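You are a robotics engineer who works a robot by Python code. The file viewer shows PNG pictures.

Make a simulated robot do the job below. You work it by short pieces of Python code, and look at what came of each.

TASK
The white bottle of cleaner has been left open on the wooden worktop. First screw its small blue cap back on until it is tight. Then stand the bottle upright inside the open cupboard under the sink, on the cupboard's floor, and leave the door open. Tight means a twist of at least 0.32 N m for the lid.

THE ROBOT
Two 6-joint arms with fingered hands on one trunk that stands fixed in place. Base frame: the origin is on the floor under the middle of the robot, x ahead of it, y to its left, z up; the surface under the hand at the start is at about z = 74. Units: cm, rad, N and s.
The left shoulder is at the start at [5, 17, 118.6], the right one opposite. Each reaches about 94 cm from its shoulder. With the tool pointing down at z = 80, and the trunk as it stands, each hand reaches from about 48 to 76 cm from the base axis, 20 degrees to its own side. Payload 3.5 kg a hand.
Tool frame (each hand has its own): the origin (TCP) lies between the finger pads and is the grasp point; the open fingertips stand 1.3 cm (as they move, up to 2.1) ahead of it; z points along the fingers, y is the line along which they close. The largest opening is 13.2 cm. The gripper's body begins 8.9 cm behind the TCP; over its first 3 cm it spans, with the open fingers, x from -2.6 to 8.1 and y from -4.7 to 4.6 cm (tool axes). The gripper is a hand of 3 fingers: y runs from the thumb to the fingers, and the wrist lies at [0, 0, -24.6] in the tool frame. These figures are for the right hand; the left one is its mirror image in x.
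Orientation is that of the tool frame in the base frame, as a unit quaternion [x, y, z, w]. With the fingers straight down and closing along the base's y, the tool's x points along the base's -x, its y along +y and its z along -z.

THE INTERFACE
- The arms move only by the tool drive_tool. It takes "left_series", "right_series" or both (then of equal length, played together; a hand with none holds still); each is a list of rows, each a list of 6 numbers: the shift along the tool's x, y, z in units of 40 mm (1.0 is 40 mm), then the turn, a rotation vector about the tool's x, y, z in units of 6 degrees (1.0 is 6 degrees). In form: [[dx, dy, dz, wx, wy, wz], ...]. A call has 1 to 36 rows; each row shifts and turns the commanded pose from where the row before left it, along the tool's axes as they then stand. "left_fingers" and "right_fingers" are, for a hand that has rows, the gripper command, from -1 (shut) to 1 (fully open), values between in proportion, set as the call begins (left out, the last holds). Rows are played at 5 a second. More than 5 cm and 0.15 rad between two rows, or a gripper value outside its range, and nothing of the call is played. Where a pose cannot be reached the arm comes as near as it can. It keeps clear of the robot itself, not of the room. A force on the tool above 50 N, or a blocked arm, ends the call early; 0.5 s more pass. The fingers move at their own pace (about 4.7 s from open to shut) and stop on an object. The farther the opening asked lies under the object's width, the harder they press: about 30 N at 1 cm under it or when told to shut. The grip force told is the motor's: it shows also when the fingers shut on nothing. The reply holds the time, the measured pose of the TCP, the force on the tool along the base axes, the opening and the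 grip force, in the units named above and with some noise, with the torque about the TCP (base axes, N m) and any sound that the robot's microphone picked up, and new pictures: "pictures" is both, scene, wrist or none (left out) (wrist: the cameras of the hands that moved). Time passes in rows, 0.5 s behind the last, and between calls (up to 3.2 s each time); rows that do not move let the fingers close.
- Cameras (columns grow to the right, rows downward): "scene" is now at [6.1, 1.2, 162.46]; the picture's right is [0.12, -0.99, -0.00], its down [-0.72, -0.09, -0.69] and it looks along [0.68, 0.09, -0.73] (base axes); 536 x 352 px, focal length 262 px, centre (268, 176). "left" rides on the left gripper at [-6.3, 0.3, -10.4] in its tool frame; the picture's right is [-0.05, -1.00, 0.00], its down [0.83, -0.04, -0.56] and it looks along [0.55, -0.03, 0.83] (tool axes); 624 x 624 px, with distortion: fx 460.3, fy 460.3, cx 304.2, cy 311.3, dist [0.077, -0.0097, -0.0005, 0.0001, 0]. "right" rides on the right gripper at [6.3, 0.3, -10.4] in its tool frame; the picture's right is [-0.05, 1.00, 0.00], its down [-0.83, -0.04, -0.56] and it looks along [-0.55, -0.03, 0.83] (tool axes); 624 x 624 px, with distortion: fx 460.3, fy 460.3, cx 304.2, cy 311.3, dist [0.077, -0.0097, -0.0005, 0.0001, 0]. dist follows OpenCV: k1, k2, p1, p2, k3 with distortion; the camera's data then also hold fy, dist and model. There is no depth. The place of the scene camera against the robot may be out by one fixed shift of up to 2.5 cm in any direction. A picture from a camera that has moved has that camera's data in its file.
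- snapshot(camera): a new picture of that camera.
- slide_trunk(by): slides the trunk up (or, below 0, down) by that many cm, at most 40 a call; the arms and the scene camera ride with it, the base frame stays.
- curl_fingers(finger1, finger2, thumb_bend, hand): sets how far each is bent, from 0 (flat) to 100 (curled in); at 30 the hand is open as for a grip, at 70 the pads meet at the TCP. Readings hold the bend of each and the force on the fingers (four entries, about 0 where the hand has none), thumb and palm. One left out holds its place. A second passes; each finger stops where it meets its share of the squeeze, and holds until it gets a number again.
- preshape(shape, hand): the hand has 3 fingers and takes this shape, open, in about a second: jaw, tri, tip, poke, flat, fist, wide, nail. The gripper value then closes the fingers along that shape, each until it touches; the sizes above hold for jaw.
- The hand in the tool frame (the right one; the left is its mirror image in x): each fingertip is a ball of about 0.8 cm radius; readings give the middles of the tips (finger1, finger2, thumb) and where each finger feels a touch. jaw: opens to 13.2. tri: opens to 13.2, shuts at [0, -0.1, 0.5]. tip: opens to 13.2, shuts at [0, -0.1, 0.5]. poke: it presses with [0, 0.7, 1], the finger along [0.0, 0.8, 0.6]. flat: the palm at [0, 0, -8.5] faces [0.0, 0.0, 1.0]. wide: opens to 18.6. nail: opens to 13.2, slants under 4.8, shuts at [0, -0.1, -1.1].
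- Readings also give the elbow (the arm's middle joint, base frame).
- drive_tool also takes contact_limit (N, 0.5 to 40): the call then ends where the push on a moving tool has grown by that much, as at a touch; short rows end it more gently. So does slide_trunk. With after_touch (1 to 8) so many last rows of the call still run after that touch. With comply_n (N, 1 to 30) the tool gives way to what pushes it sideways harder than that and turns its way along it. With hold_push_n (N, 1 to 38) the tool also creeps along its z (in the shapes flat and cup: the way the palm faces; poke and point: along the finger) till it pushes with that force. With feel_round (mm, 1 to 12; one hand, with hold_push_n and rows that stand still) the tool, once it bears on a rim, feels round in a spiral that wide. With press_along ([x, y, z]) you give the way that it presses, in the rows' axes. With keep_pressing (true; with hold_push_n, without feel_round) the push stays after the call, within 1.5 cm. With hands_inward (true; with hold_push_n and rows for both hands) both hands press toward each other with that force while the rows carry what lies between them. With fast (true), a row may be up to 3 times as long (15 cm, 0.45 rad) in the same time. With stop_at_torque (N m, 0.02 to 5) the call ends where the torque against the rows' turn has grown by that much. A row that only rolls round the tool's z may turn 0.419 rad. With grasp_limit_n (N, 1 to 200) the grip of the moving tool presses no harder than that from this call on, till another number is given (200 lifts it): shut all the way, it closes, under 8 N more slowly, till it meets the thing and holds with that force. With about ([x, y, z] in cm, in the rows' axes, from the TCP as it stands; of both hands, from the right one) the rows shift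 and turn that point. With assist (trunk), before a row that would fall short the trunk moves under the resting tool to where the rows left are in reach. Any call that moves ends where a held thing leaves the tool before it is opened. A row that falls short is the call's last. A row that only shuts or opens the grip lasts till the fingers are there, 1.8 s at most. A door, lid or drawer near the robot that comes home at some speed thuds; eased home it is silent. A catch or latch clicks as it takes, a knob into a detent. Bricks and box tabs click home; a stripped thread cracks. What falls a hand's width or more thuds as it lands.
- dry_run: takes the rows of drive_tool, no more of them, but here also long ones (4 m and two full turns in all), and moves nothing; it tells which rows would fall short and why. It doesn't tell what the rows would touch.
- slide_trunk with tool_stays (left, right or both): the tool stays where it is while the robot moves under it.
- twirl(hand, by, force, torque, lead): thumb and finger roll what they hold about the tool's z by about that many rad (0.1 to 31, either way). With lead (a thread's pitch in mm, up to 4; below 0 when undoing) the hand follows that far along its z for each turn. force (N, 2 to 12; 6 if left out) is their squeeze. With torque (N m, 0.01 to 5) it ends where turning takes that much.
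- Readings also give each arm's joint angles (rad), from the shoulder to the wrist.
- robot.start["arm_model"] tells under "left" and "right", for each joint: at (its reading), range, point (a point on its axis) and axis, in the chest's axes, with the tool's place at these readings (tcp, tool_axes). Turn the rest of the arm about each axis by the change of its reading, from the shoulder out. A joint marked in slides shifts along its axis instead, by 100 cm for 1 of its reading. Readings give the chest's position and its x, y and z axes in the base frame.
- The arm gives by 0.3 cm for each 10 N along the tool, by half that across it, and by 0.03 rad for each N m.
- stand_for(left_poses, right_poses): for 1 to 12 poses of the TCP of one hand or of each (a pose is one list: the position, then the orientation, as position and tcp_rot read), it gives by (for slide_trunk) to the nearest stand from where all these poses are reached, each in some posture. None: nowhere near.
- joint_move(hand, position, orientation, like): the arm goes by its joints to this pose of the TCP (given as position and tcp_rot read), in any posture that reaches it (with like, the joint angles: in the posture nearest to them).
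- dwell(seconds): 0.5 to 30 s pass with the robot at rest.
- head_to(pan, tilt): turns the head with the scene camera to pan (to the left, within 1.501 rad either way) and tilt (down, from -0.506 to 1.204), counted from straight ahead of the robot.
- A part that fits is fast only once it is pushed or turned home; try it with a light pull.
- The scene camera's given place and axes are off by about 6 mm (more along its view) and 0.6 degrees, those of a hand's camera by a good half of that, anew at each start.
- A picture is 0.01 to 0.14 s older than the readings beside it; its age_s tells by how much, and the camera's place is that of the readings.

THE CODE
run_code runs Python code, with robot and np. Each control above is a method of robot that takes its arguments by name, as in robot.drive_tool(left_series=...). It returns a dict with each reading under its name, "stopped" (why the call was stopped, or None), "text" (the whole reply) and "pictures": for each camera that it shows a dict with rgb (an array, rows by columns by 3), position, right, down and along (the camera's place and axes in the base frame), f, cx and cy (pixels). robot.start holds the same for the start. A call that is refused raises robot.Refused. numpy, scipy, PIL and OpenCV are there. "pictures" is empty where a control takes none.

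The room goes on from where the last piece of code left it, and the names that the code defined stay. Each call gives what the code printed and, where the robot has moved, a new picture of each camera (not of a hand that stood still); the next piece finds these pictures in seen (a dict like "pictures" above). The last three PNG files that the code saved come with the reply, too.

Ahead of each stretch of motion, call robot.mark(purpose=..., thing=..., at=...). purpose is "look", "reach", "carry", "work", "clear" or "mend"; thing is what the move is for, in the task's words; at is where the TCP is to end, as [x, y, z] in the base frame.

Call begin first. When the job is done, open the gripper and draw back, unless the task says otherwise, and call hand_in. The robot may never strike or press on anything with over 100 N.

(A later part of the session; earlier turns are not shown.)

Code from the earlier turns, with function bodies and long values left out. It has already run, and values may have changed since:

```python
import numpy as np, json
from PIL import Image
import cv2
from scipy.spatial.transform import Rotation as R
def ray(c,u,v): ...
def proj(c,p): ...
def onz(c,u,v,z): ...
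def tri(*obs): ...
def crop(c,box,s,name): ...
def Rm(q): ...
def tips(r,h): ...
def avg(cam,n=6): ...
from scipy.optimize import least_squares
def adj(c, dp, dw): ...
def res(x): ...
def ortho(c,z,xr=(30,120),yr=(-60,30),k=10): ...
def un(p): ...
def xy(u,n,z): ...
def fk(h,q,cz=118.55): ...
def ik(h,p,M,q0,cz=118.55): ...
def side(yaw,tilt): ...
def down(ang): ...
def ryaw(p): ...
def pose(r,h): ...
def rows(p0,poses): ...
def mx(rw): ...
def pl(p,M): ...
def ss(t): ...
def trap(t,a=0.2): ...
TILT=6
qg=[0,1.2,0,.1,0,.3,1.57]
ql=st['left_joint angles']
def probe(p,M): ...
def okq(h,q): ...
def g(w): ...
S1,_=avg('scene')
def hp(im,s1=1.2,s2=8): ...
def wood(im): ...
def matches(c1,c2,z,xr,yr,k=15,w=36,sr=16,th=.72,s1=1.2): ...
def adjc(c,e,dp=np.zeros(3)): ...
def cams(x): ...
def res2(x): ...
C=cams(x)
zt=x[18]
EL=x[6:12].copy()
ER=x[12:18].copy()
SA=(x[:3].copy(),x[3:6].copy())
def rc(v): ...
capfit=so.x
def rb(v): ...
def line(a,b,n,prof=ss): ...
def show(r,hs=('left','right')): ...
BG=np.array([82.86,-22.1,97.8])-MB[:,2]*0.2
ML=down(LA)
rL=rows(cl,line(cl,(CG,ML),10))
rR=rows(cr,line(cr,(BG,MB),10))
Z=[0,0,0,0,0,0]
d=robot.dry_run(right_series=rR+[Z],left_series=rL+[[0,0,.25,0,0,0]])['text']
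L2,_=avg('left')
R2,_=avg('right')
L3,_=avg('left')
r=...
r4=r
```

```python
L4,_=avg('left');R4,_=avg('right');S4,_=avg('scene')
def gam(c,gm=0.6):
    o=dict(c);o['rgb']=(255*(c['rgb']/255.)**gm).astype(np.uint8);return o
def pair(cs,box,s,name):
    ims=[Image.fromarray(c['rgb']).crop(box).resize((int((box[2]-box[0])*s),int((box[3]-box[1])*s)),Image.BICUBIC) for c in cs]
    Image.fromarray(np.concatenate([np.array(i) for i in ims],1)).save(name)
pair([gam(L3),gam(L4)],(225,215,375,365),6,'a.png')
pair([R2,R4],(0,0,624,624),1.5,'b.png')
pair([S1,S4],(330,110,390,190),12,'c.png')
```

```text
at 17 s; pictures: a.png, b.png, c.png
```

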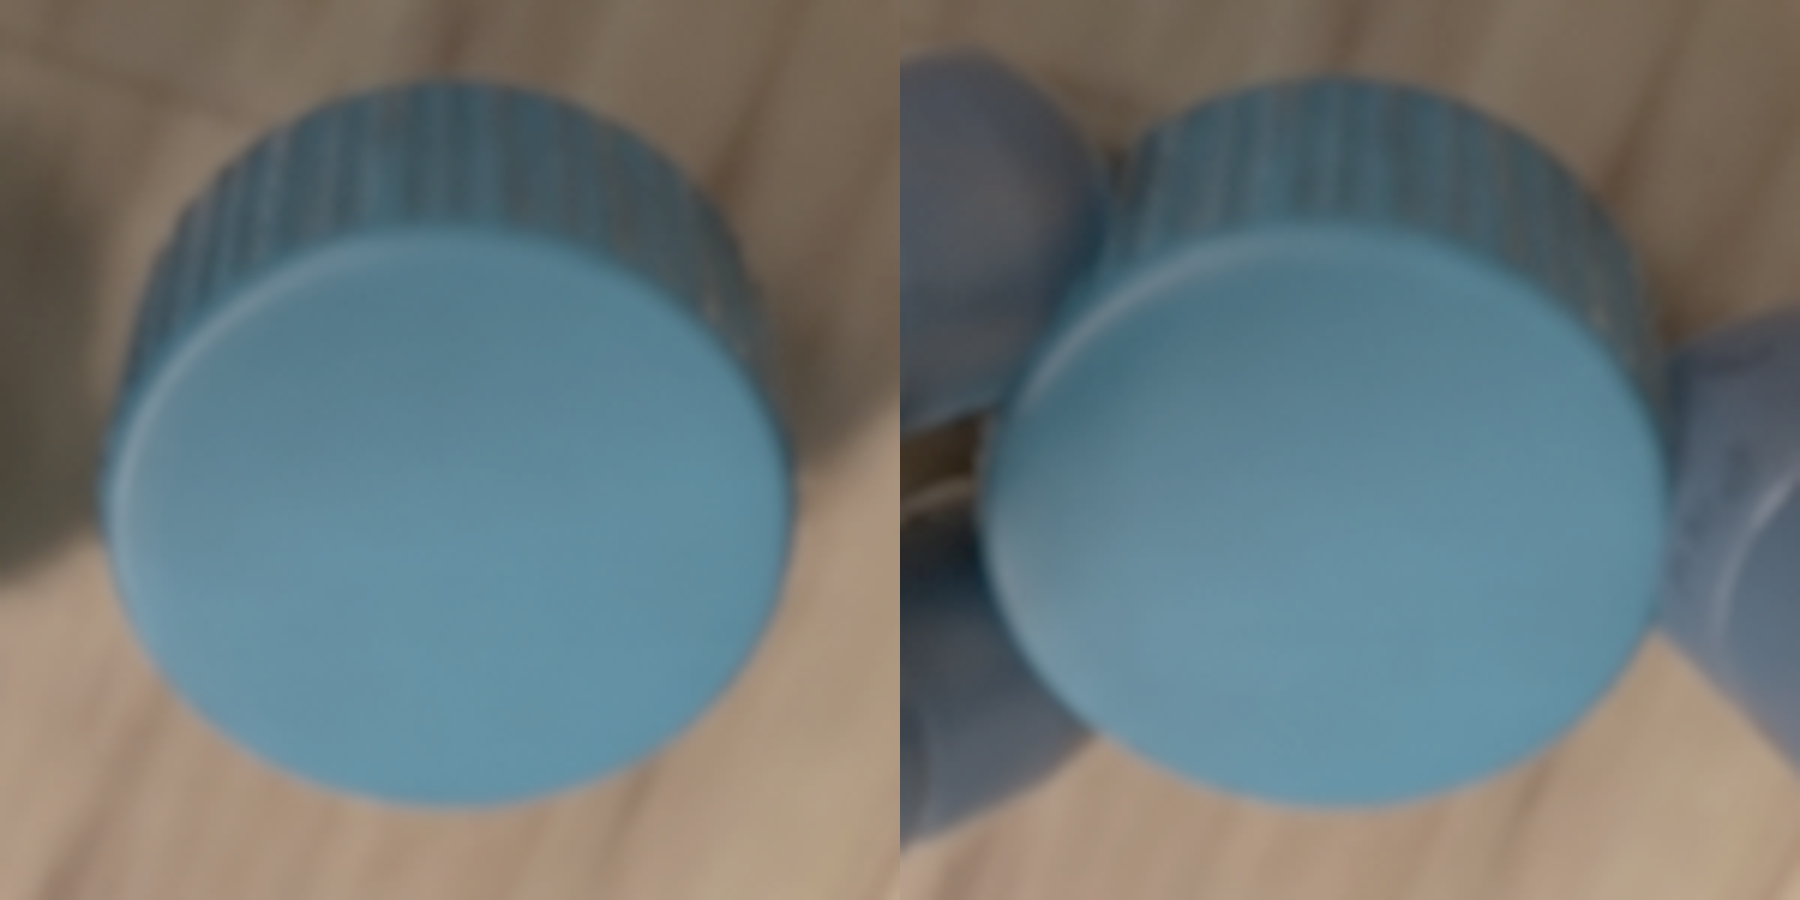

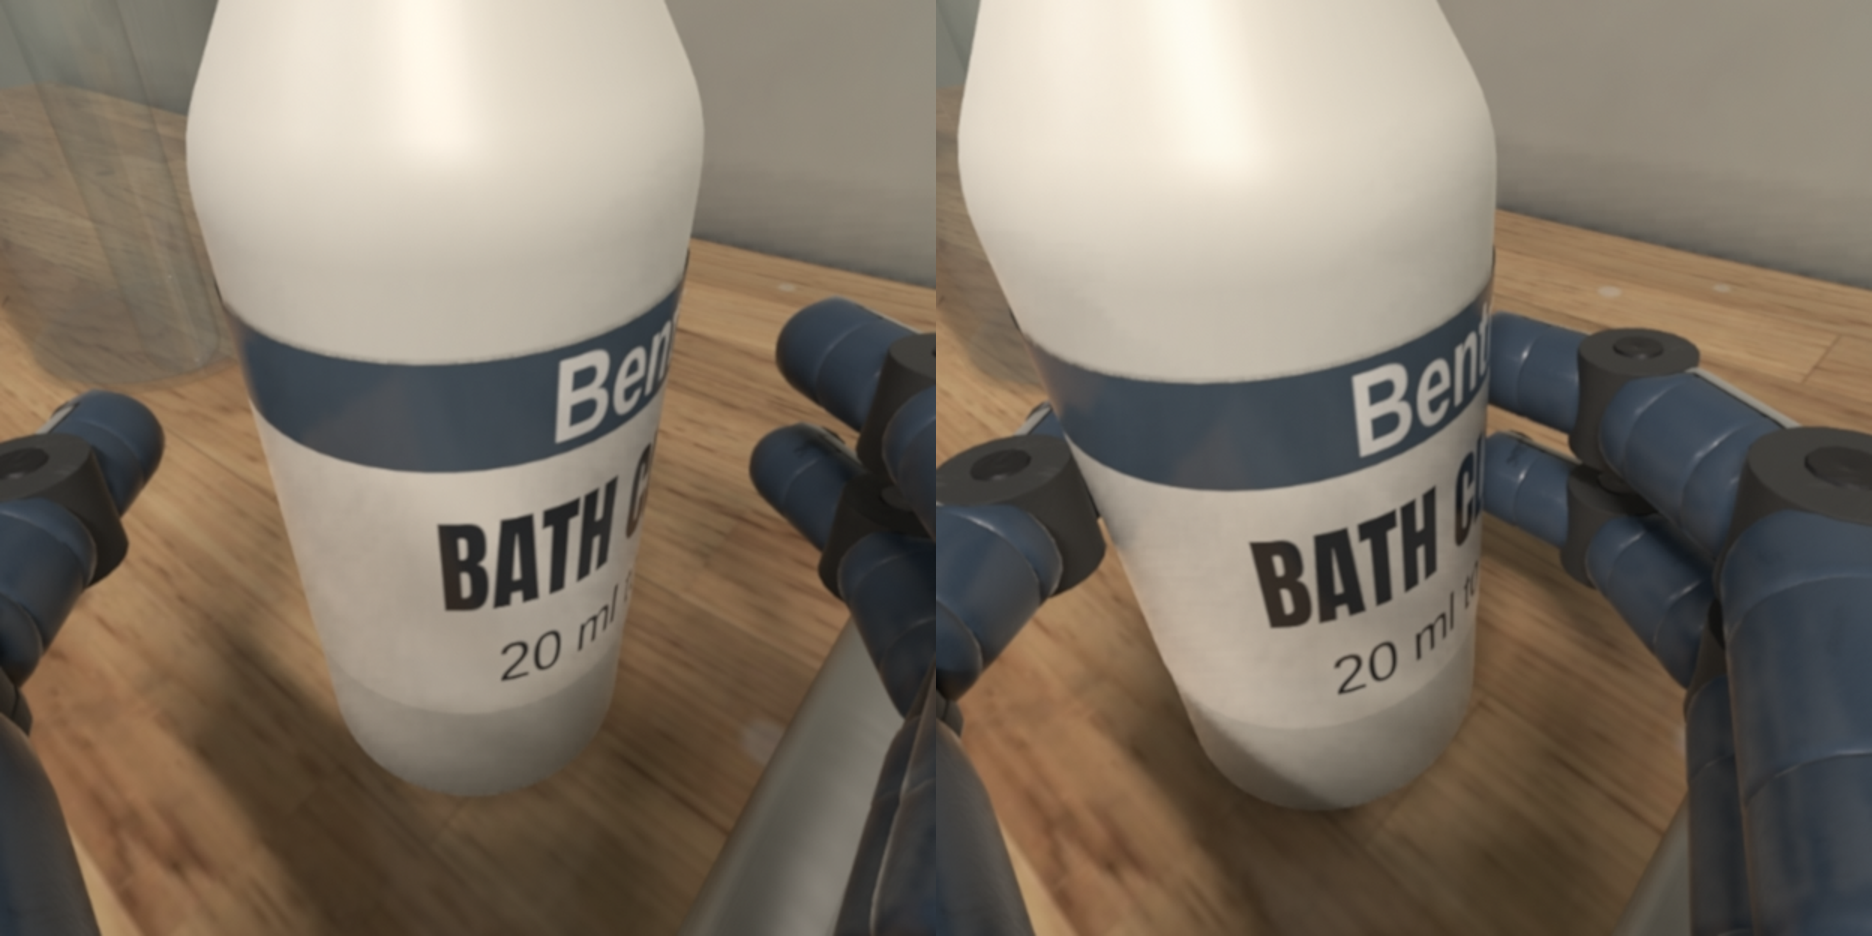

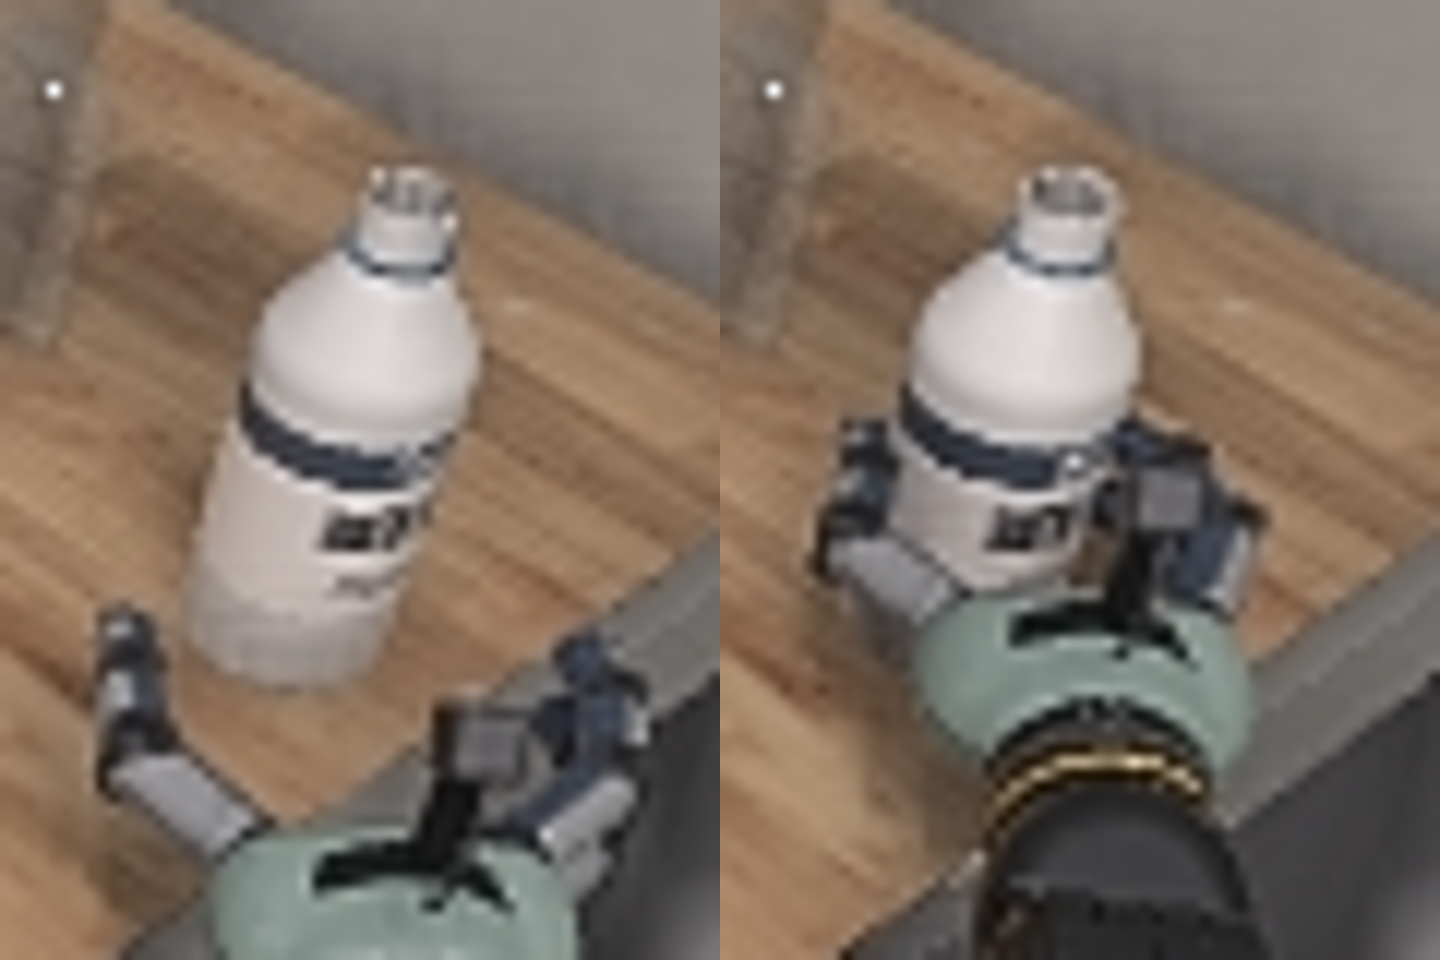

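```python
def axfit(c,pts,rad=None,z0=97.9,x0=(83,-22)):
    def f(v):
        a0=np.array([v[0],v[1],z0]);ax=np.array([v[2],v[3],1]);o=[]
        for p in pts:
            a,d=ray(c,*p);nn=np.cross(d,ax);nn/=np.linalg.norm(nn);o.append(abs((a0-a)@nn)-rad)
        return o
    so=least_squares(f,[*x0,0,0]);return so.x,np.abs(so.fun).max()
s2=np.array([(197,205),(220,295),(253,410),(295,555),(335,680),(698,190),(690,250),(672,345),(645,490),(620,640)])/1.5
s4=np.array([(36,215),(76,310),(120,415),(185,555),(245,690),(560,200),(558,250),(554,350),(547,500),(538,640)])/1.5
print(axfit(adjc(R2,ER),s2,3.2));b4,e=axfit(adjc(R4,ER),s4,3.2);print(b4,e)
print(onz(adj(S1,*SA),330+412/12,110+194/12,107.9),onz(adj(S4,*SA),330+350/12,110+195/12,107.9))
pr,Mr=pose(r4,'right');bt=Mr.T@(np.array([b4[0],b4[1],97.9])-pr);print('bottle in tool',bt)
W=np.array([69.5,3.0,97.9])
pW=W.copy()
for i in range(4):
    MW=side(ryaw(pW),TILT);pW=W-MW@bt
print(pW,ik('right',pW,MW,qg),ik('right',pW+[0,0,2],MW,qg),ik('right',pW-MW[:,2]*5,MW,qg))
for z in (108,112,114,116):print(z,ik('left',np.array([W[0],W[1],z]),ML,ql))
```

```text
(array([ 83.142, -22.061,  -0.012,   0.002]), np.float64(0.04368581911282865))
[ 83.027 -20.34   -0.007  -0.   ] 0.042495792641075614
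[ 82.709 -22.09  107.9  ] [ 82.482 -20.348 107.9  ]
bottle in tool [-0.024 -1.828  0.237]
[69.769  1.176 97.949] [-0.273  1.171  0.     0.045 -0.003  0.295  1.574] [-0.273  1.211  0.     0.037 -0.004  0.255  1.575] [-0.273  1.136  0.    -0.003 -0.003  0.33   1.574]
108 [-0.214  1.78   0.     0.255 -0.    -1.78   2.867]
112 [-0.214  1.837  0.     0.265 -0.    -1.837  2.867]
114 [-0.214  1.865  0.     0.27  -0.    -1.865  2.867]
116 [-0.214  1.892  0.     0.276 -0.    -1.892  2.867]
at 17 s; pictures: none, as the robot has not moved
```

```python
W=np.array([70.0,3.5,97.9]);pW=W.copy()
for i in range(4):
    MW=side(ryaw(pW),TILT);pW=W-MW@bt
n=26
pl0=np.array([72.5,0.95,92.47]);pr0=np.array([82.68,-22.14,97.95]);HV=np.array([W[0],W[1],114.3])
posesL=[];posesR=[]
for i in range(1,n+1):
    posesL.append((pl0+(HV-pl0)*np.array([ss((i-4)/12),ss((i-4)/12),ss((i-2)/14)]),ML))
    a=float(ss((i-4)/20));p=pr0+(pW-pr0)*a;p[2]=97.95+1.8*ss((i-2)/5)-1.55*ss((i-19)/7)
    posesR.append((p,side(ryaw(p),TILT)))
rL=rows((pl0,ML),posesL);rR=rows((pr0,side(ryaw(pr0),TILT)),posesR);print(mx(rL),mx(rR))
d=robot.dry_run(right_series=rR,left_series=rL)['text'];print(d)
if 'every row' in d:
    robot.mark(purpose='carry',thing='white bottle of cleaner and its small blue cap',at=pW.tolist())
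    r=robot.drive_tool(right_series=rR,left_series=rL,grasp_limit_n=20);show(r);r5=r
```

```text
(np.float64(2.3647399873132096), np.float64(0.0)) (np.float64(2.007265458055531), np.float64(0.02617283721409592))
every row is in reach
left fingertips at the last pose, as now bent (base frame): [[69.0, 5.6, 113.8], [67.8, 3.4, 113.8], [71.9, 2.6, 113.8]]
right fingertips at the last pose, as now bent (base frame): [[71.4, 0.1, 99.2], [71.2, -0.1, 96.8], [69.1, 7.0, 98.0]]
t 22.4 stopped: None
  left_position: [70.14, 3.69, 114.34]
  left_tcp_rot: [-0.513, 0.858, 0.002, -0.002]
  left_force: [-0.2, -0.3, -0.5]
  left_torque: [0.01, 0.0, 0.0]
  left_grip_width: 2.33
  left_grip_force: 20.4
  left_bend: [64.0, 64.0, 63.0]
  left_finger forces: [10.0, 10.0, 0.0, 0.0, 18.4, 0.1]
  left_fingertips: [[-1.21, 1.96, 0.5], [1.2, 1.81, 0.52], [-0.01, -2.03, 0.39]]
  left_touch: [[-0.9, 1.54, 0.47], [0.88, 1.39, 0.54], [0.11, -1.51, 0.39]]
  left_joint angles: [-0.202, 1.868, 0.0, 0.276, 0.0, -1.871, 2.85]
  right_position: [70.19, 1.84, 97.96]
  right_tcp_rot: [0.737, 0.103, 0.662, -0.092]
  right_force: [-0.7, -0.4, -1.7]
  right_torque: [-0.03, 0.0, 0.03]
  right_grip_width: 5.01
  right_grip_force: 19.7
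  right_bend: [63.0, 63.0, 45.0]
  right_finger forces: [12.0, 11.9, 0.1, 0.1, 23.5, 0.0]
  right_fingertips: [[1.18, 1.91, 0.57], [-1.14, 1.89, 0.52], [-0.05, -5.43, 0.42]]
  right_touch: [[1.1, 1.44, 0.39], [-1.07, 1.38, 0.56], [0.01, -4.97, -0.38]]
  right_joint angles: [-0.281, 1.18, 0.0, 0.049, 0.016, 0.284, 1.555]
  left joints allow a turn about the tool's z of: [5.76, 0.0]
  right joints allow a turn about the tool's z of: [1.396, -4.538]
  trunk travel left (down, up): [-67.1, 3.9]
  chest position: [0.05, 0.02, 118.55]
at 22 s; pictures: scene, right, left
```

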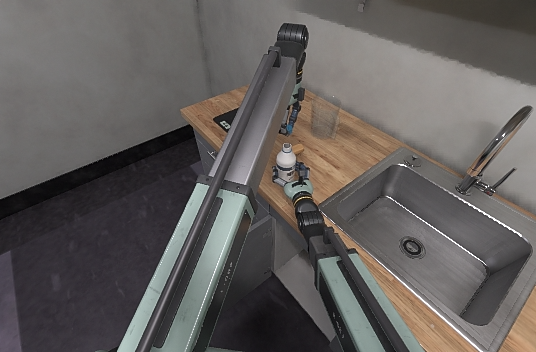

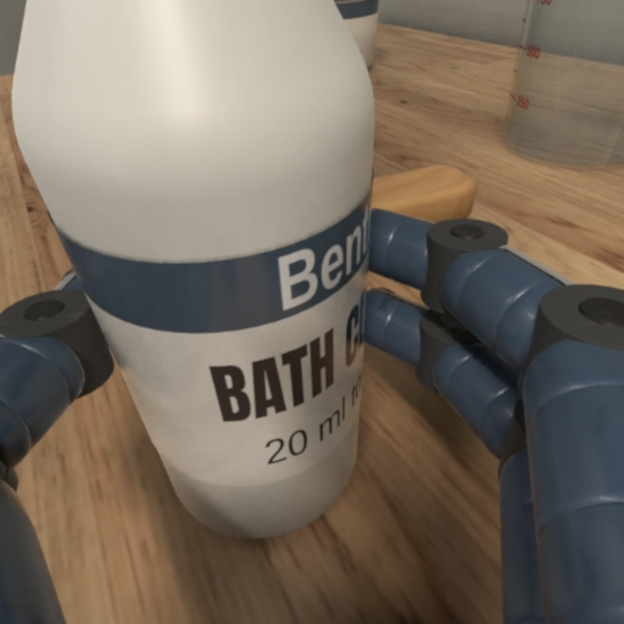

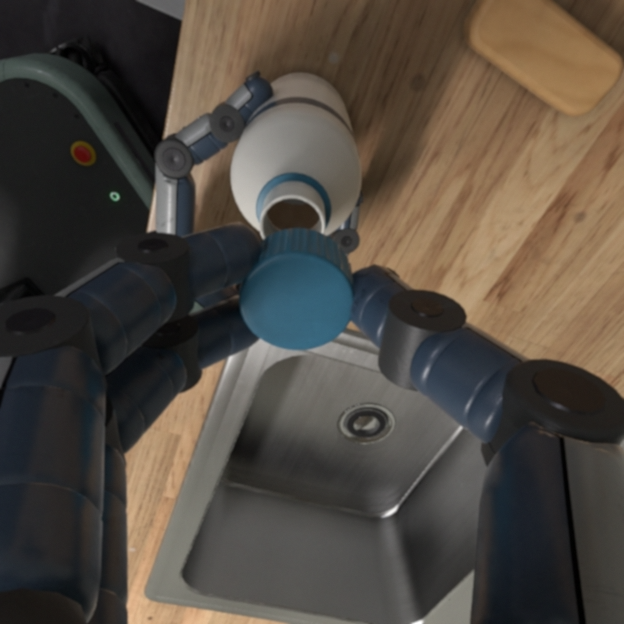

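```python
L5,_=avg('left');R5,_=avg('right');S5,_=avg('scene')
c4=adjc(R4,ER);c5=adjc(R5,ER)
# label features on the cylinder in view 4, tracked into view 5
def cylpt(c,uv,ctr,rad):
    a,d=ray(c,*uv);e=a[:2]-ctr;A=d[:2]@d[:2];B=e@d[:2];D=B*B-A*(e@e-rad*rad)
    return a+d*(-B-np.sqrt(D))/A
g4=cv2.cvtColor(R4['rgb'],cv2.COLOR_RGB2GRAY)
mask=np.zeros_like(g4);cv2.fillPoly(mask,[np.array([(200,350),(270,240),(355,215),(345,450),(260,470)])],255)
f4=cv2.goodFeaturesToTrack(g4,80,0.02,5,mask=mask)
ctr4=np.array([83.0,-20.34]);X4=np.array([cylpt(c4,p[0]+.5,ctr4,3.2) for p in f4])-np.r_[ctr4,97.9]
def nrm(im): 
    h=hp(im,.8,10);return np.clip(128+h*1.2,0,255).astype(np.uint8)
def bpose(cam,x0):
    c=adjc(cam,ER)
    f5,ok,_=cv2.calcOpticalFlowPyrLK(nrm(R4['rgb']),nrm(cam['rgb']),f4,None,winSize=(19,19),maxLevel=2);ok=ok[:,0]>0
    f=lambda v:(proj(c,R.from_rotvec(v[3:]).apply(X4[ok])+v[:3])-(f5[ok,0]+.5)).ravel()
    so=least_squares(f,x0,loss='soft_l1',f_scale=.3);v=so.x
    return v[:3],R.from_rotvec(v[3:]).apply([0,0,1]),np.degrees(v[5]),so.fun.std()
print(bpose(R5,[70,3.5,98,0,0,.3]))
pair([gam(L4),gam(L5)],(215,160,385,360),5,'a.png')
pair([R4,R5],(0,0,624,624),1.4,'b.png')
crop(S5,(250,90,330,220),8,'c.png')
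```

```text
(array([69.925,  3.524, 98.036]), array([-0.017, -0.007,  1.   ]), np.float64(19.676443023948128), np.float64(0.1733704046859595))
at 22 s; pictures: a.png, b.png, c.png
```

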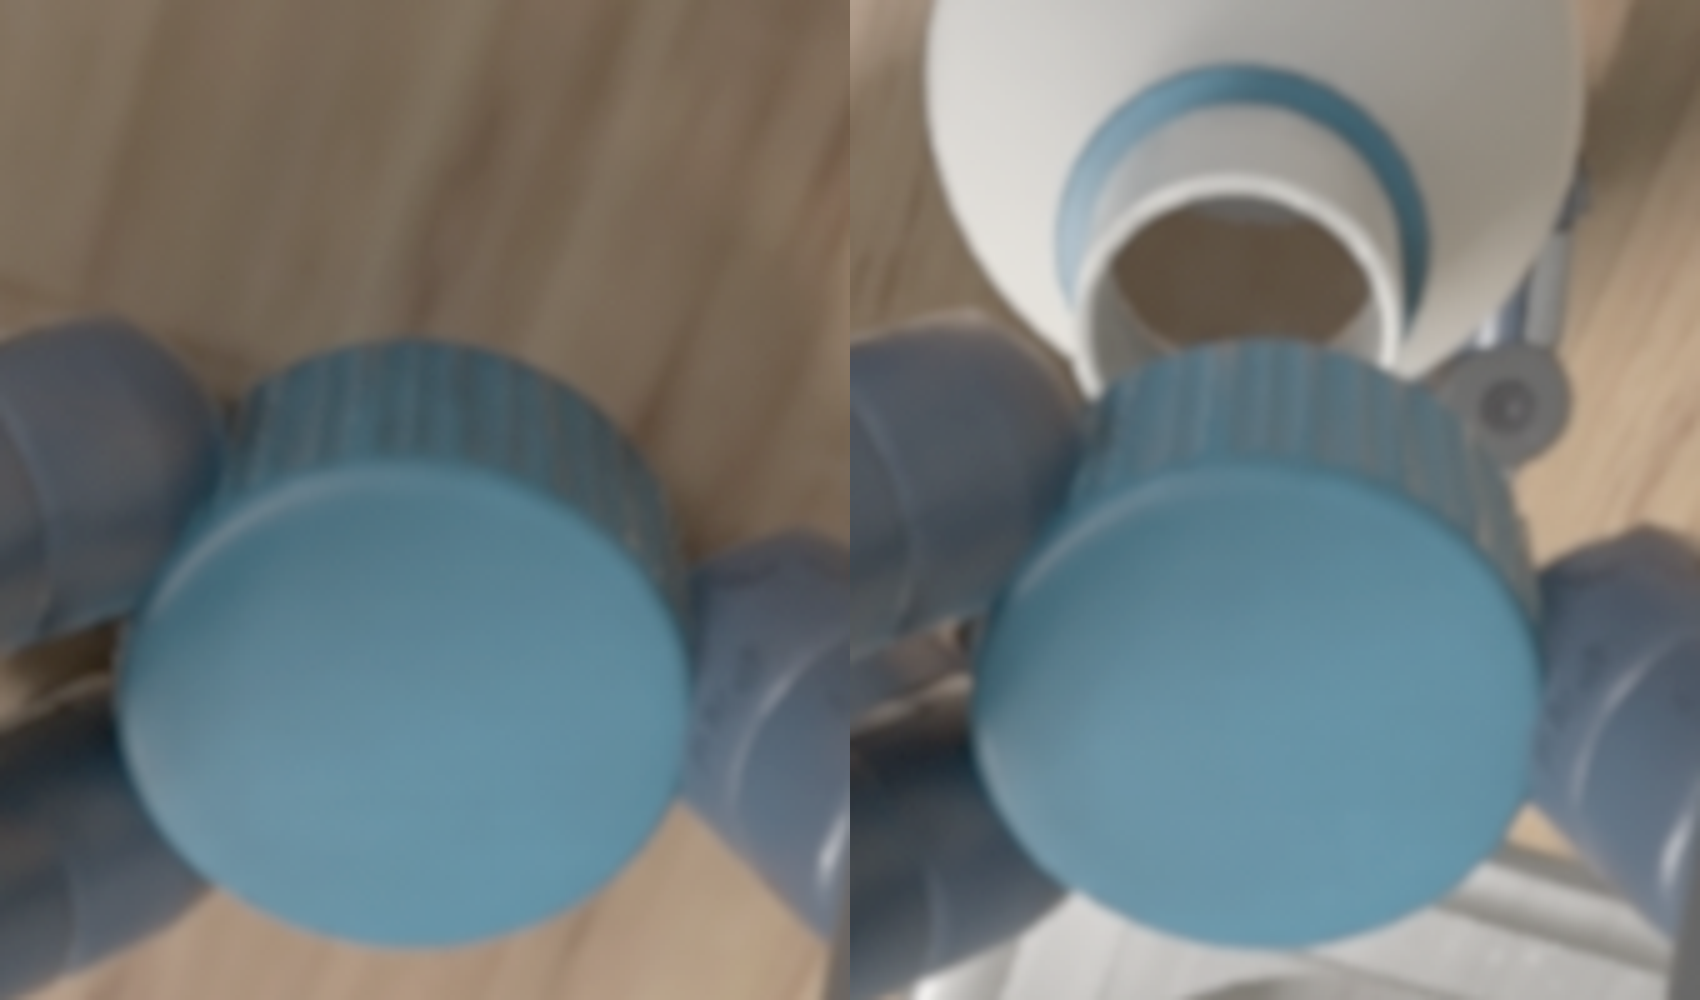

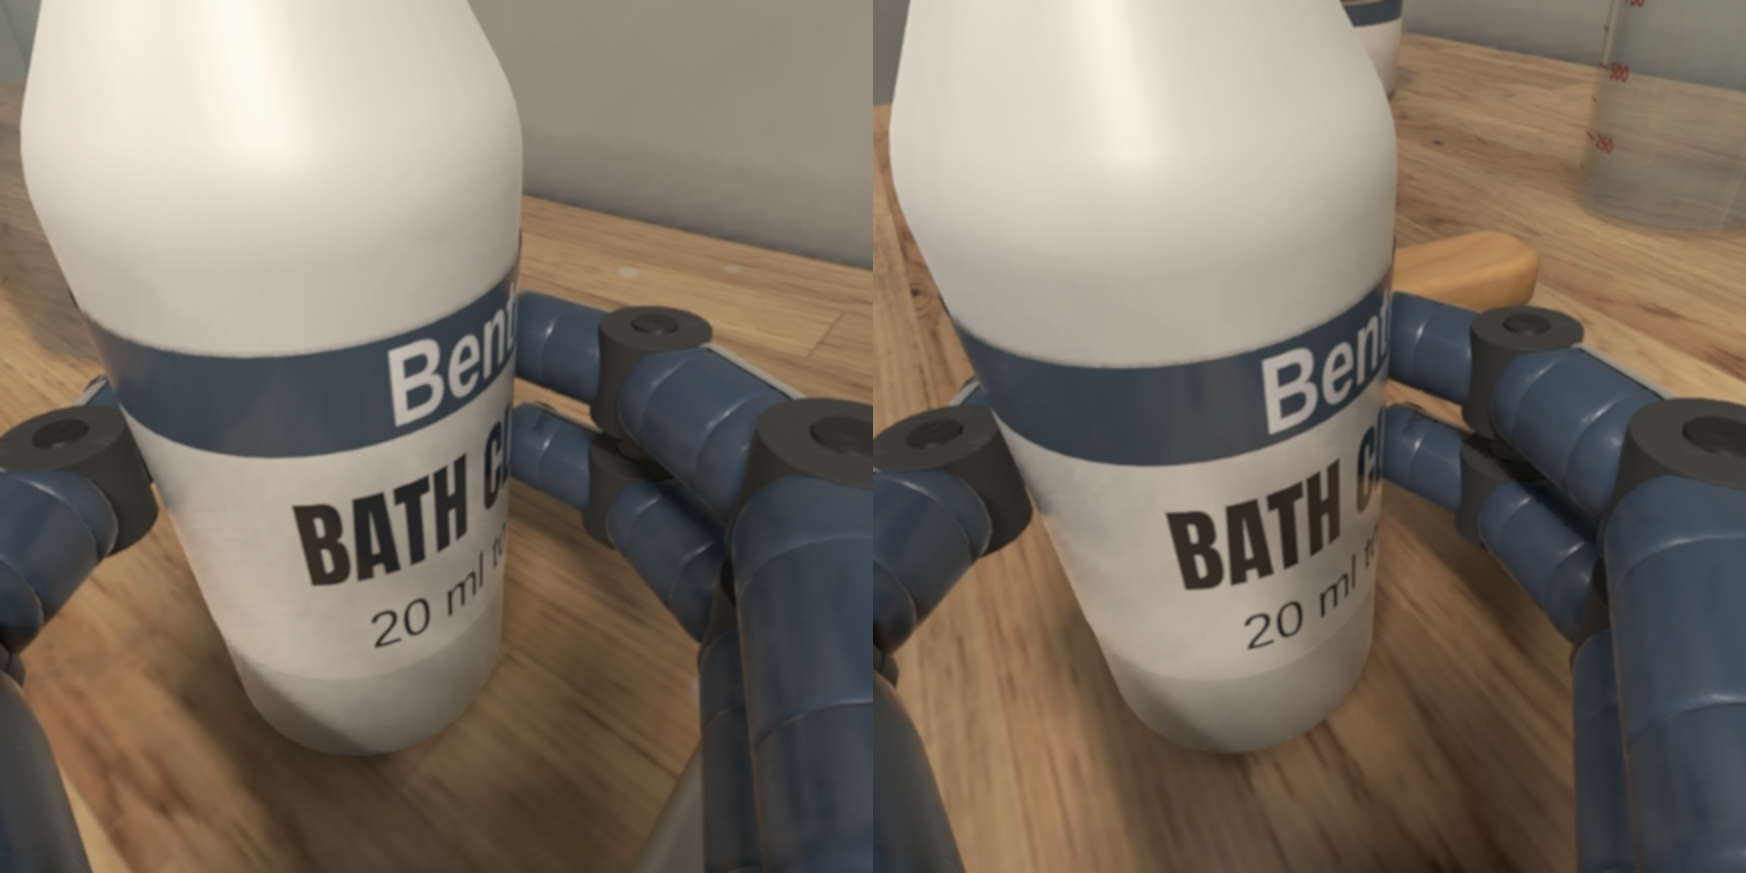

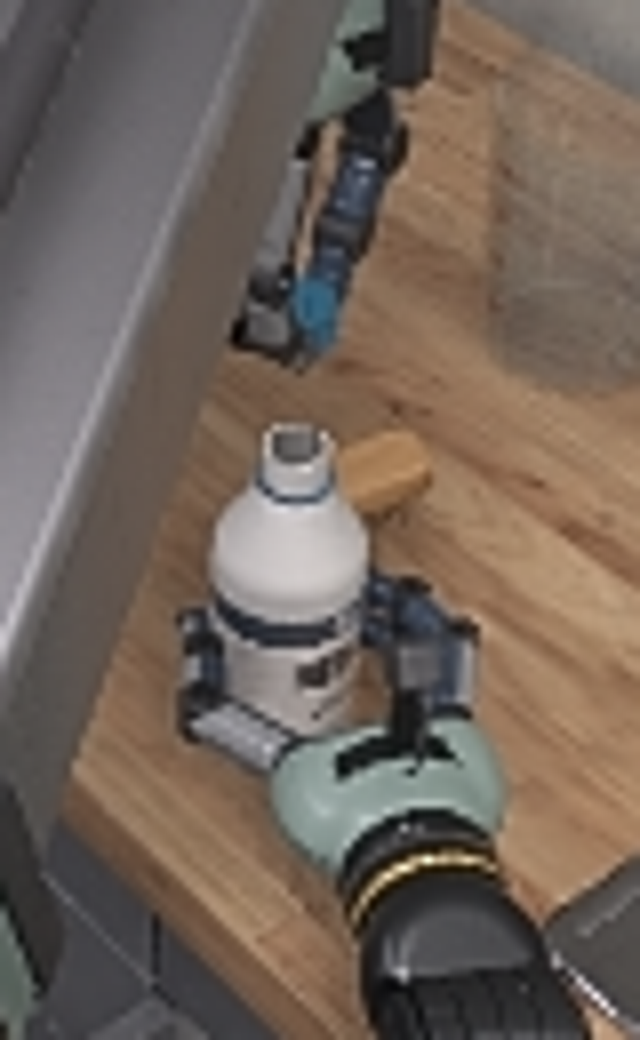

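```python
p5=np.array([70.19,1.75,98.1]);MW2=side(ryaw(pW),TILT+1.05)
robot.mark(purpose='carry',thing='white bottle of cleaner',at=[70.2,1.8,97.85])
r=robot.drive_tool(right_series=rows((p5,MW),line((p5,MW),(p5-[0,0,.25],MW2),2)),contact_limit=5);show(r,('right',));r6=r
L6,_=avg('left');R6,_=avg('right');S6,_=avg('scene')
print(bpose(R6,[70,3.5,98,0,0,.3]))
crop(gam(L6),(235,160,365,270),10,'a.png')
```

```text
t 23.2 stopped: None
  right_position: [70.28, 1.85, 97.98]
  right_tcp_rot: [0.742, 0.104, 0.656, -0.091]
  right_force: [-0.4, -0.3, -0.6]
  right_torque: [-0.06, 0.01, 0.04]
  right_grip_width: 5.01
  right_grip_force: 19.6
  right_bend: [63.0, 63.0, 45.0]
  right_finger forces: [11.9, 12.1, 0.1, 0.0, 23.8, 0.0]
  right_fingertips: [[1.18, 1.91, 0.57], [-1.14, 1.89, 0.52], [-0.05, -5.43, 0.42]]
  right_touch: [[1.12, 1.4, 0.39], [-1.14, 1.43, 0.57], [0.02, -4.96, -0.32]]
  right_joint angles: [-0.281, 1.185, 0.0, 0.049, 0.014, 0.264, 1.555]
  right joints allow a turn about the tool's z of: [1.396, -4.538]
  trunk travel left (down, up): [-67.1, 3.9]
  chest position: [0.04, 0.02, 118.56]
(array([69.825,  3.423, 97.868]), array([ 0.001, -0.   ,  1.   ]), np.float64(19.669861350316605), np.float64(0.1593847303222447))
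at 23 s; pictures: scene, a.png
```

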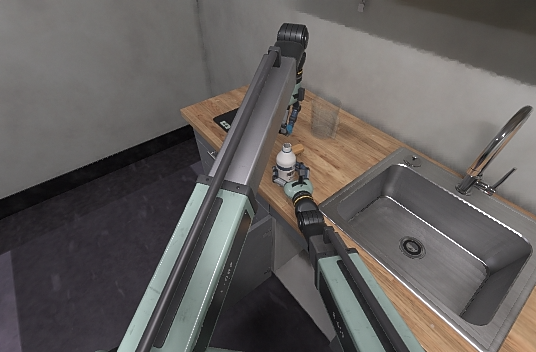

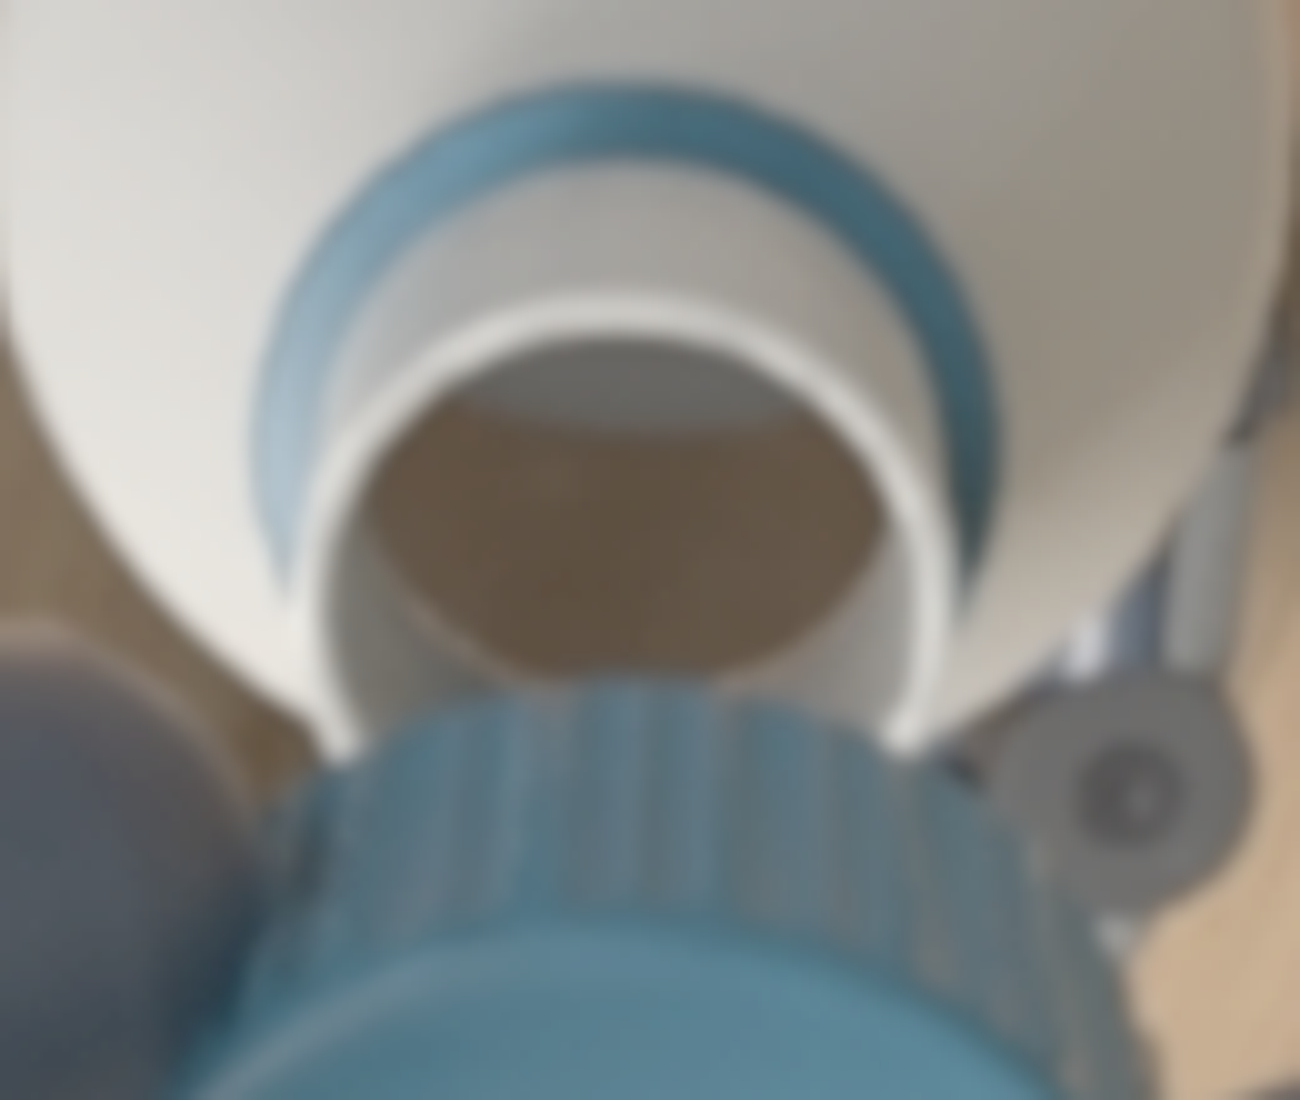

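```python
def circ(c,pts,z):
    P=np.array([onz(c,*p,z)[:2] for p in pts])
    so=least_squares(lambda v:np.linalg.norm(P-v[:2],axis=1)-v[2],[*P.mean(0),1.4]);return so.x,round(so.fun.std(),3)
c6=adjc(L6,EL);c3=adjc(L3,EL);c2=adjc(L2,EL);c4l=adjc(L4,EL)
print(C['L1']['position'],c2['position'],c3['position'],c4l['position'],c6['position'])
inner=[(235+a/10,160+b/10) for a,b in [(325,620),(345,725),(365,485),(450,385),(620,335),(790,385),(880,490),(917,620),(900,715)]]
ring=[(235+a/10,160+b/10) for a,b in [(250,450),(280,300),(400,150),(620,78),(850,150),(970,300),(1002,450)]]
for z in (107.6,107.9,108.2):print('neck',z,circ(c6,inner,z))
for z in (105.3,105.6,105.9):print('ring',z,circ(c6,ring,z))
top3=[(225+a/6,215+b/6) for a,b in [(100,505),(795,505),(450,812),(440,222),(200,715),(700,715),(690,310),(205,310)]]
bot3=[(225+a/6,215+b/6) for a,b in [(445,78),(300,115),(600,115),(200,200),(700,195)]]
def capf(c,top,bot,zb):
    f=lambda v:[np.linalg.norm(onz(c,*p,zb+v[3])[:2]-v[:2])-v[2] for p in top]+[np.linalg.norm(onz(c,*p,zb)[:2]-v[:2])-v[2] for p in bot]
    so=least_squares(f,[72,1,1.6,1.7]);return so.x,so.fun.std()
print('cap on table',capf(c3,top3,bot3,zt),capfit)
top5=[(215+(a-850)/5,160+b/5) for a,b in [(972,700),(1540,700),(1260,948),(1250,462),(1055,870),(1465,865),(1455,535),(1060,535)]]
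bot5=[(215+(a-850)/5,160+b/5) for a,b in [(1265,338),(1150,365),(1385,365),(1105,398),(1455,420)]]
zb=zt+c6['position'][2]-c4l['position'][2];print(zb,'cap in hand',capf(c6,top5,bot5,zb),circ(c6,top5,zb+1.5))
print('scene neck',onz(adj(S6,*SA),287.3,145.3,107.9))
print(np.stack([L4[k] for k in ('right','down','along')]),np.stack([L6[k] for k in ('right','down','along')]))
```

```text
[ 74.991   7.174 110.331] [ 75.492   6.876 103.724] [ 75.481   7.076 103.054] [ 75.511   6.995 103.054] [ 73.132   9.585 124.874]
neck 107.6 (array([69.749,  3.144,  1.181]), np.float64(0.011))
neck 107.9 (array([69.807,  3.256,  1.16 ]), np.float64(0.011))
neck 108.2 (array([69.866,  3.368,  1.14 ]), np.float64(0.011))
ring 105.3 (array([69.663,  2.985,  1.657]), np.float64(0.003))
ring 105.6 (array([69.717,  3.086,  1.631]), np.float64(0.003))
ring 105.9 (array([69.77 ,  3.187,  1.606]), np.float64(0.003))
cap on table (array([72.5  ,  1.002,  1.556,  1.472]), np.float64(0.015264252393127476)) [72.474  1.005  1.568  1.511]
112.93527248419367 cap in hand (array([70.07 ,  3.613,  1.521,  1.532]), np.float64(0.02189300696356096)) (array([70.051,  3.6  ,  1.527]), np.float64(0.016))
scene neck [ 69.666   3.25  107.9  ]
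[[ 0.903 -0.429 -0.002]
 [-0.356 -0.752  0.554]
 [-0.239 -0.5   -0.832]] [[ 0.903 -0.429 -0.004]
 [-0.354 -0.752  0.555]
 [-0.242 -0.5   -0.832]]
at 23 s; pictures: none, as the robot has not moved
```

```python
a=np.array([70.1,3.65,114.3]);b=a+[-.25,-.27,-3.8]
robot.mark(purpose='carry',thing='small blue cap',at=b.tolist())
r=robot.drive_tool(left_series=rows((a,ML),line((a,ML),(b,ML),6)));show(r,('left',));r7=r
L7,_=avg('left');S7,_=avg('scene')
crop(gam(L7),(235,180,365,290),10,'a.png');crop(S7,(265,115,310,175),16,'c.png')
```

```text
t 25.0 stopped: None
  left_position: [69.68, 3.38, 110.55]
  left_tcp_rot: [-0.513, 0.858, 0.002, -0.002]
  left_force: [-0.3, 0.3, 0.4]
  left_torque: [-0.02, 0.02, 0.03]
  left_grip_width: 2.32
  left_grip_force: 20.7
  left_bend: [64.0, 64.0, 63.0]
  left_finger forces: [9.8, 10.7, 0.0, 0.1, 18.8, 0.1]
  left_fingertips: [[-1.21, 1.96, 0.5], [1.2, 1.81, 0.52], [-0.01, -2.02, 0.42]]
  left_touch: [[-0.81, 1.33, 0.44], [1.0, 1.4, 0.39], [0.08, -1.55, 0.34]]
  left_joint angles: [-0.209, 1.817, 0.0, 0.264, 0.0, -1.82, 2.855]
  left joints allow a turn about the tool's z of: [5.76, 0.0]
  trunk travel left (down, up): [-67.1, 3.9]
  chest position: [0.03, 0.02, 118.55]
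at 25 s; pictures: scene, left, a.png, c.png
```

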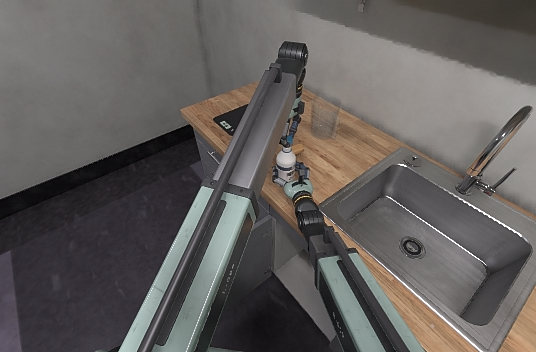

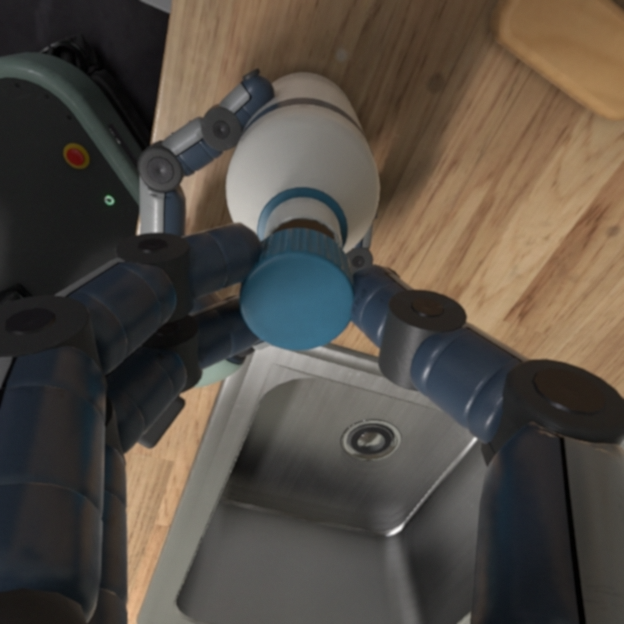

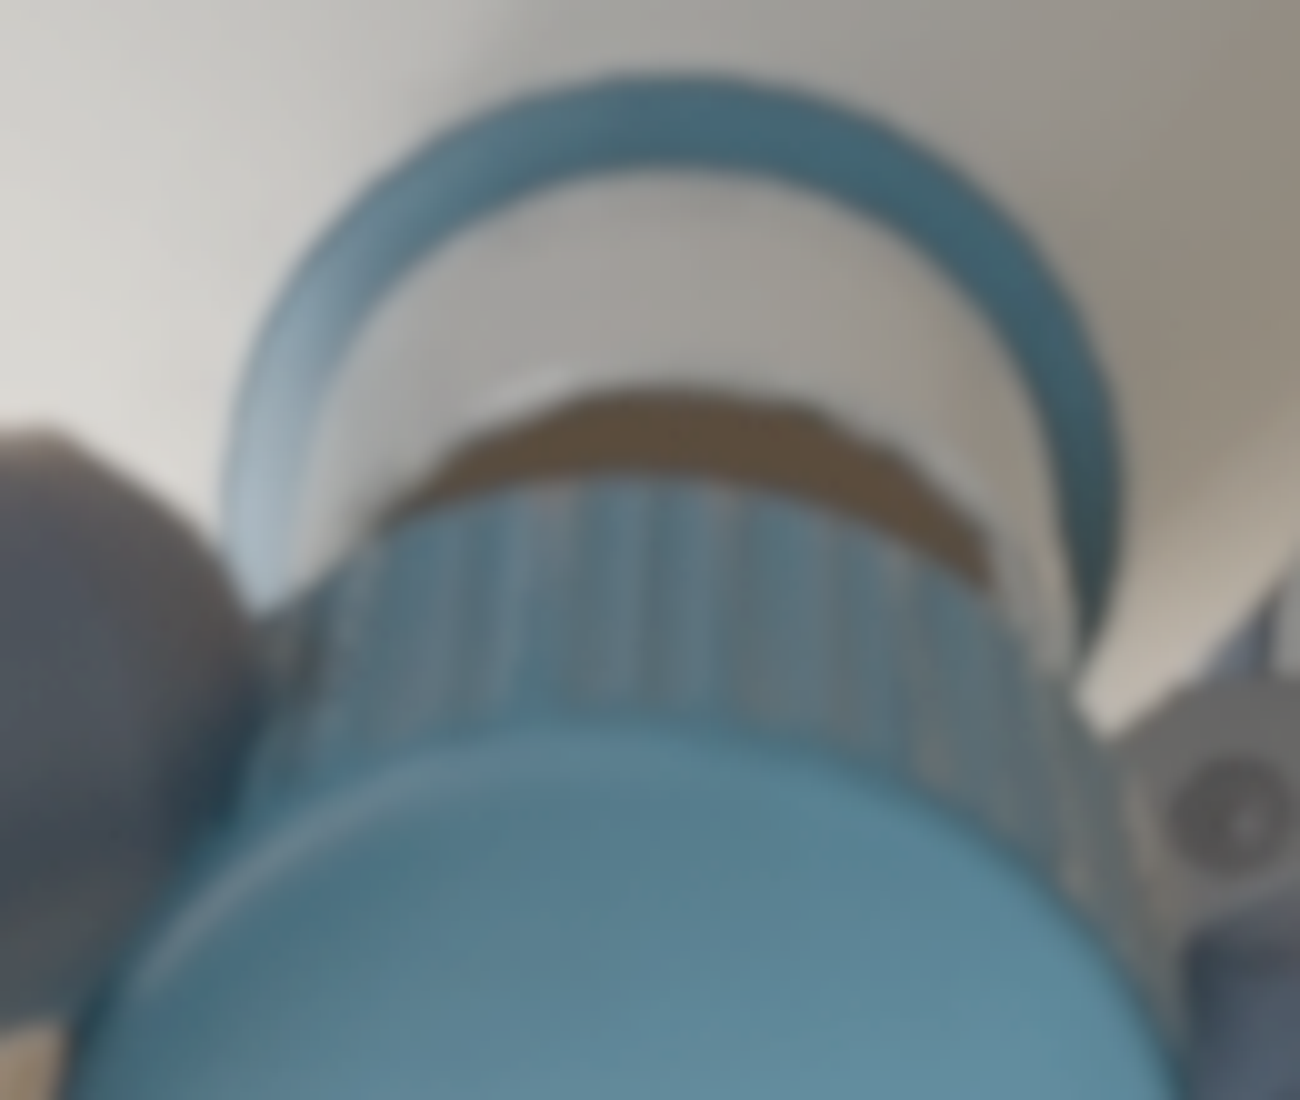

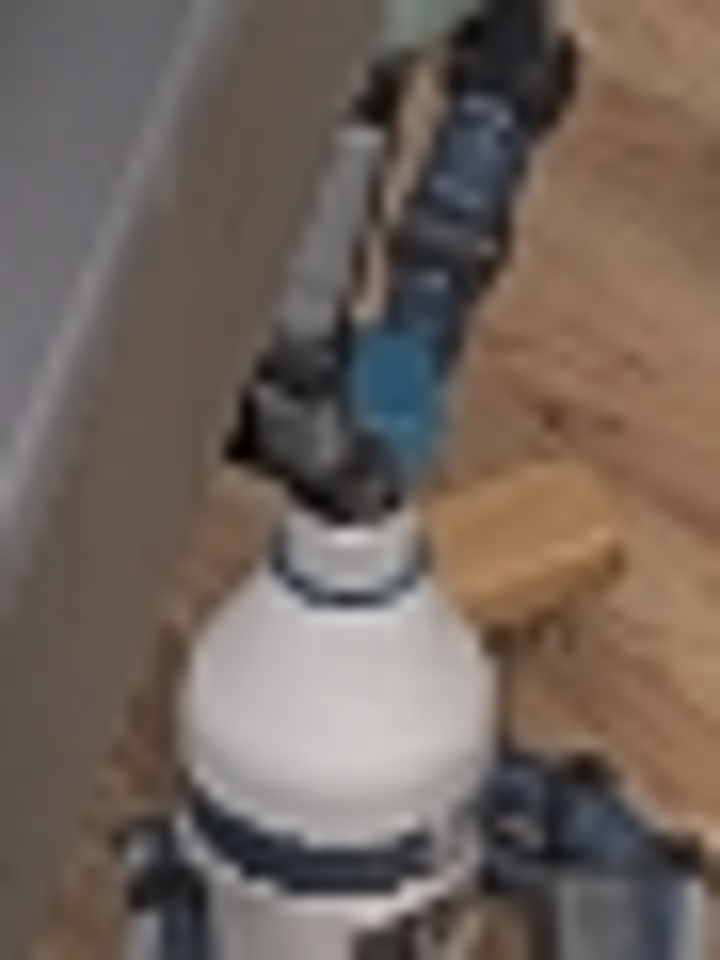

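```python
c7=adjc(L7,EL);print(c7['position'],c7['position']-c6['position'])
in7=[(235+a/10,180+b/10) for a,b in [(400,505),(460,445),(590,395),(680,385),(810,408),(910,455),(985,540)]]
ring7=[(235+a/10,180+b/10) for a,b in [(222,520),(255,350),(400,165),(680,70),(950,160),(1090,340),(1128,500),(1110,620)]]
for z in (107.6,107.9,108.2):print('neck',z,circ(c7,in7,z),circ(c6,inner,z))
for z in (105.3,105.6,105.9,106.2,106.5):print('ring',z,circ(c7,ring7,z),circ(c6,ring,z))
print('cap',c7['position'][:2]+[-3.07,-6.03])
# nearest rim point, using the known inner radius
for z,rad in ((107.6,1.181),(107.9,1.16),(108.2,1.14)):
    P=np.array([onz(c7,*p,z)[:2] for p in in7]);print(z,least_squares(lambda v:np.linalg.norm(P-v,axis=1)-rad,[69.8,3.2]).x)
```

```text
[ 72.611   9.266 121.253] [-0.521 -0.319 -3.62 ]
neck 107.6 (array([69.669,  3.13 ,  1.187]), np.float64(0.008)) (array([69.749,  3.144,  1.181]), np.float64(0.011))
neck 107.9 (array([69.733,  3.265,  1.161]), np.float64(0.008)) (array([69.807,  3.256,  1.16 ]), np.float64(0.011))
neck 108.2 (array([69.798,  3.4  ,  1.135]), np.float64(0.008)) (array([69.866,  3.368,  1.14 ]), np.float64(0.011))
ring 105.3 (array([69.527,  2.867,  1.682]), np.float64(0.011)) (array([69.663,  2.985,  1.657]), np.float64(0.003))
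ring 105.6 (array([69.585,  2.987,  1.651]), np.float64(0.011)) (array([69.717,  3.086,  1.631]), np.float64(0.003))
ring 105.9 (array([69.643,  3.108,  1.619]), np.float64(0.011)) (array([69.77 ,  3.187,  1.606]), np.float64(0.003))
ring 106.2 (array([69.701,  3.228,  1.587]), np.float64(0.01)) (array([69.823,  3.289,  1.581]), np.float64(0.003))
ring 106.5 (array([69.759,  3.348,  1.556]), np.float64(0.01)) (array([69.876,  3.39 ,  1.555]), np.float64(0.003))
cap [69.541  3.236]
107.6 [69.672  3.137]
107.9 [69.734  3.266]
108.2 [69.795  3.395]
at 25 s; pictures: none, as the robot has not moved
```

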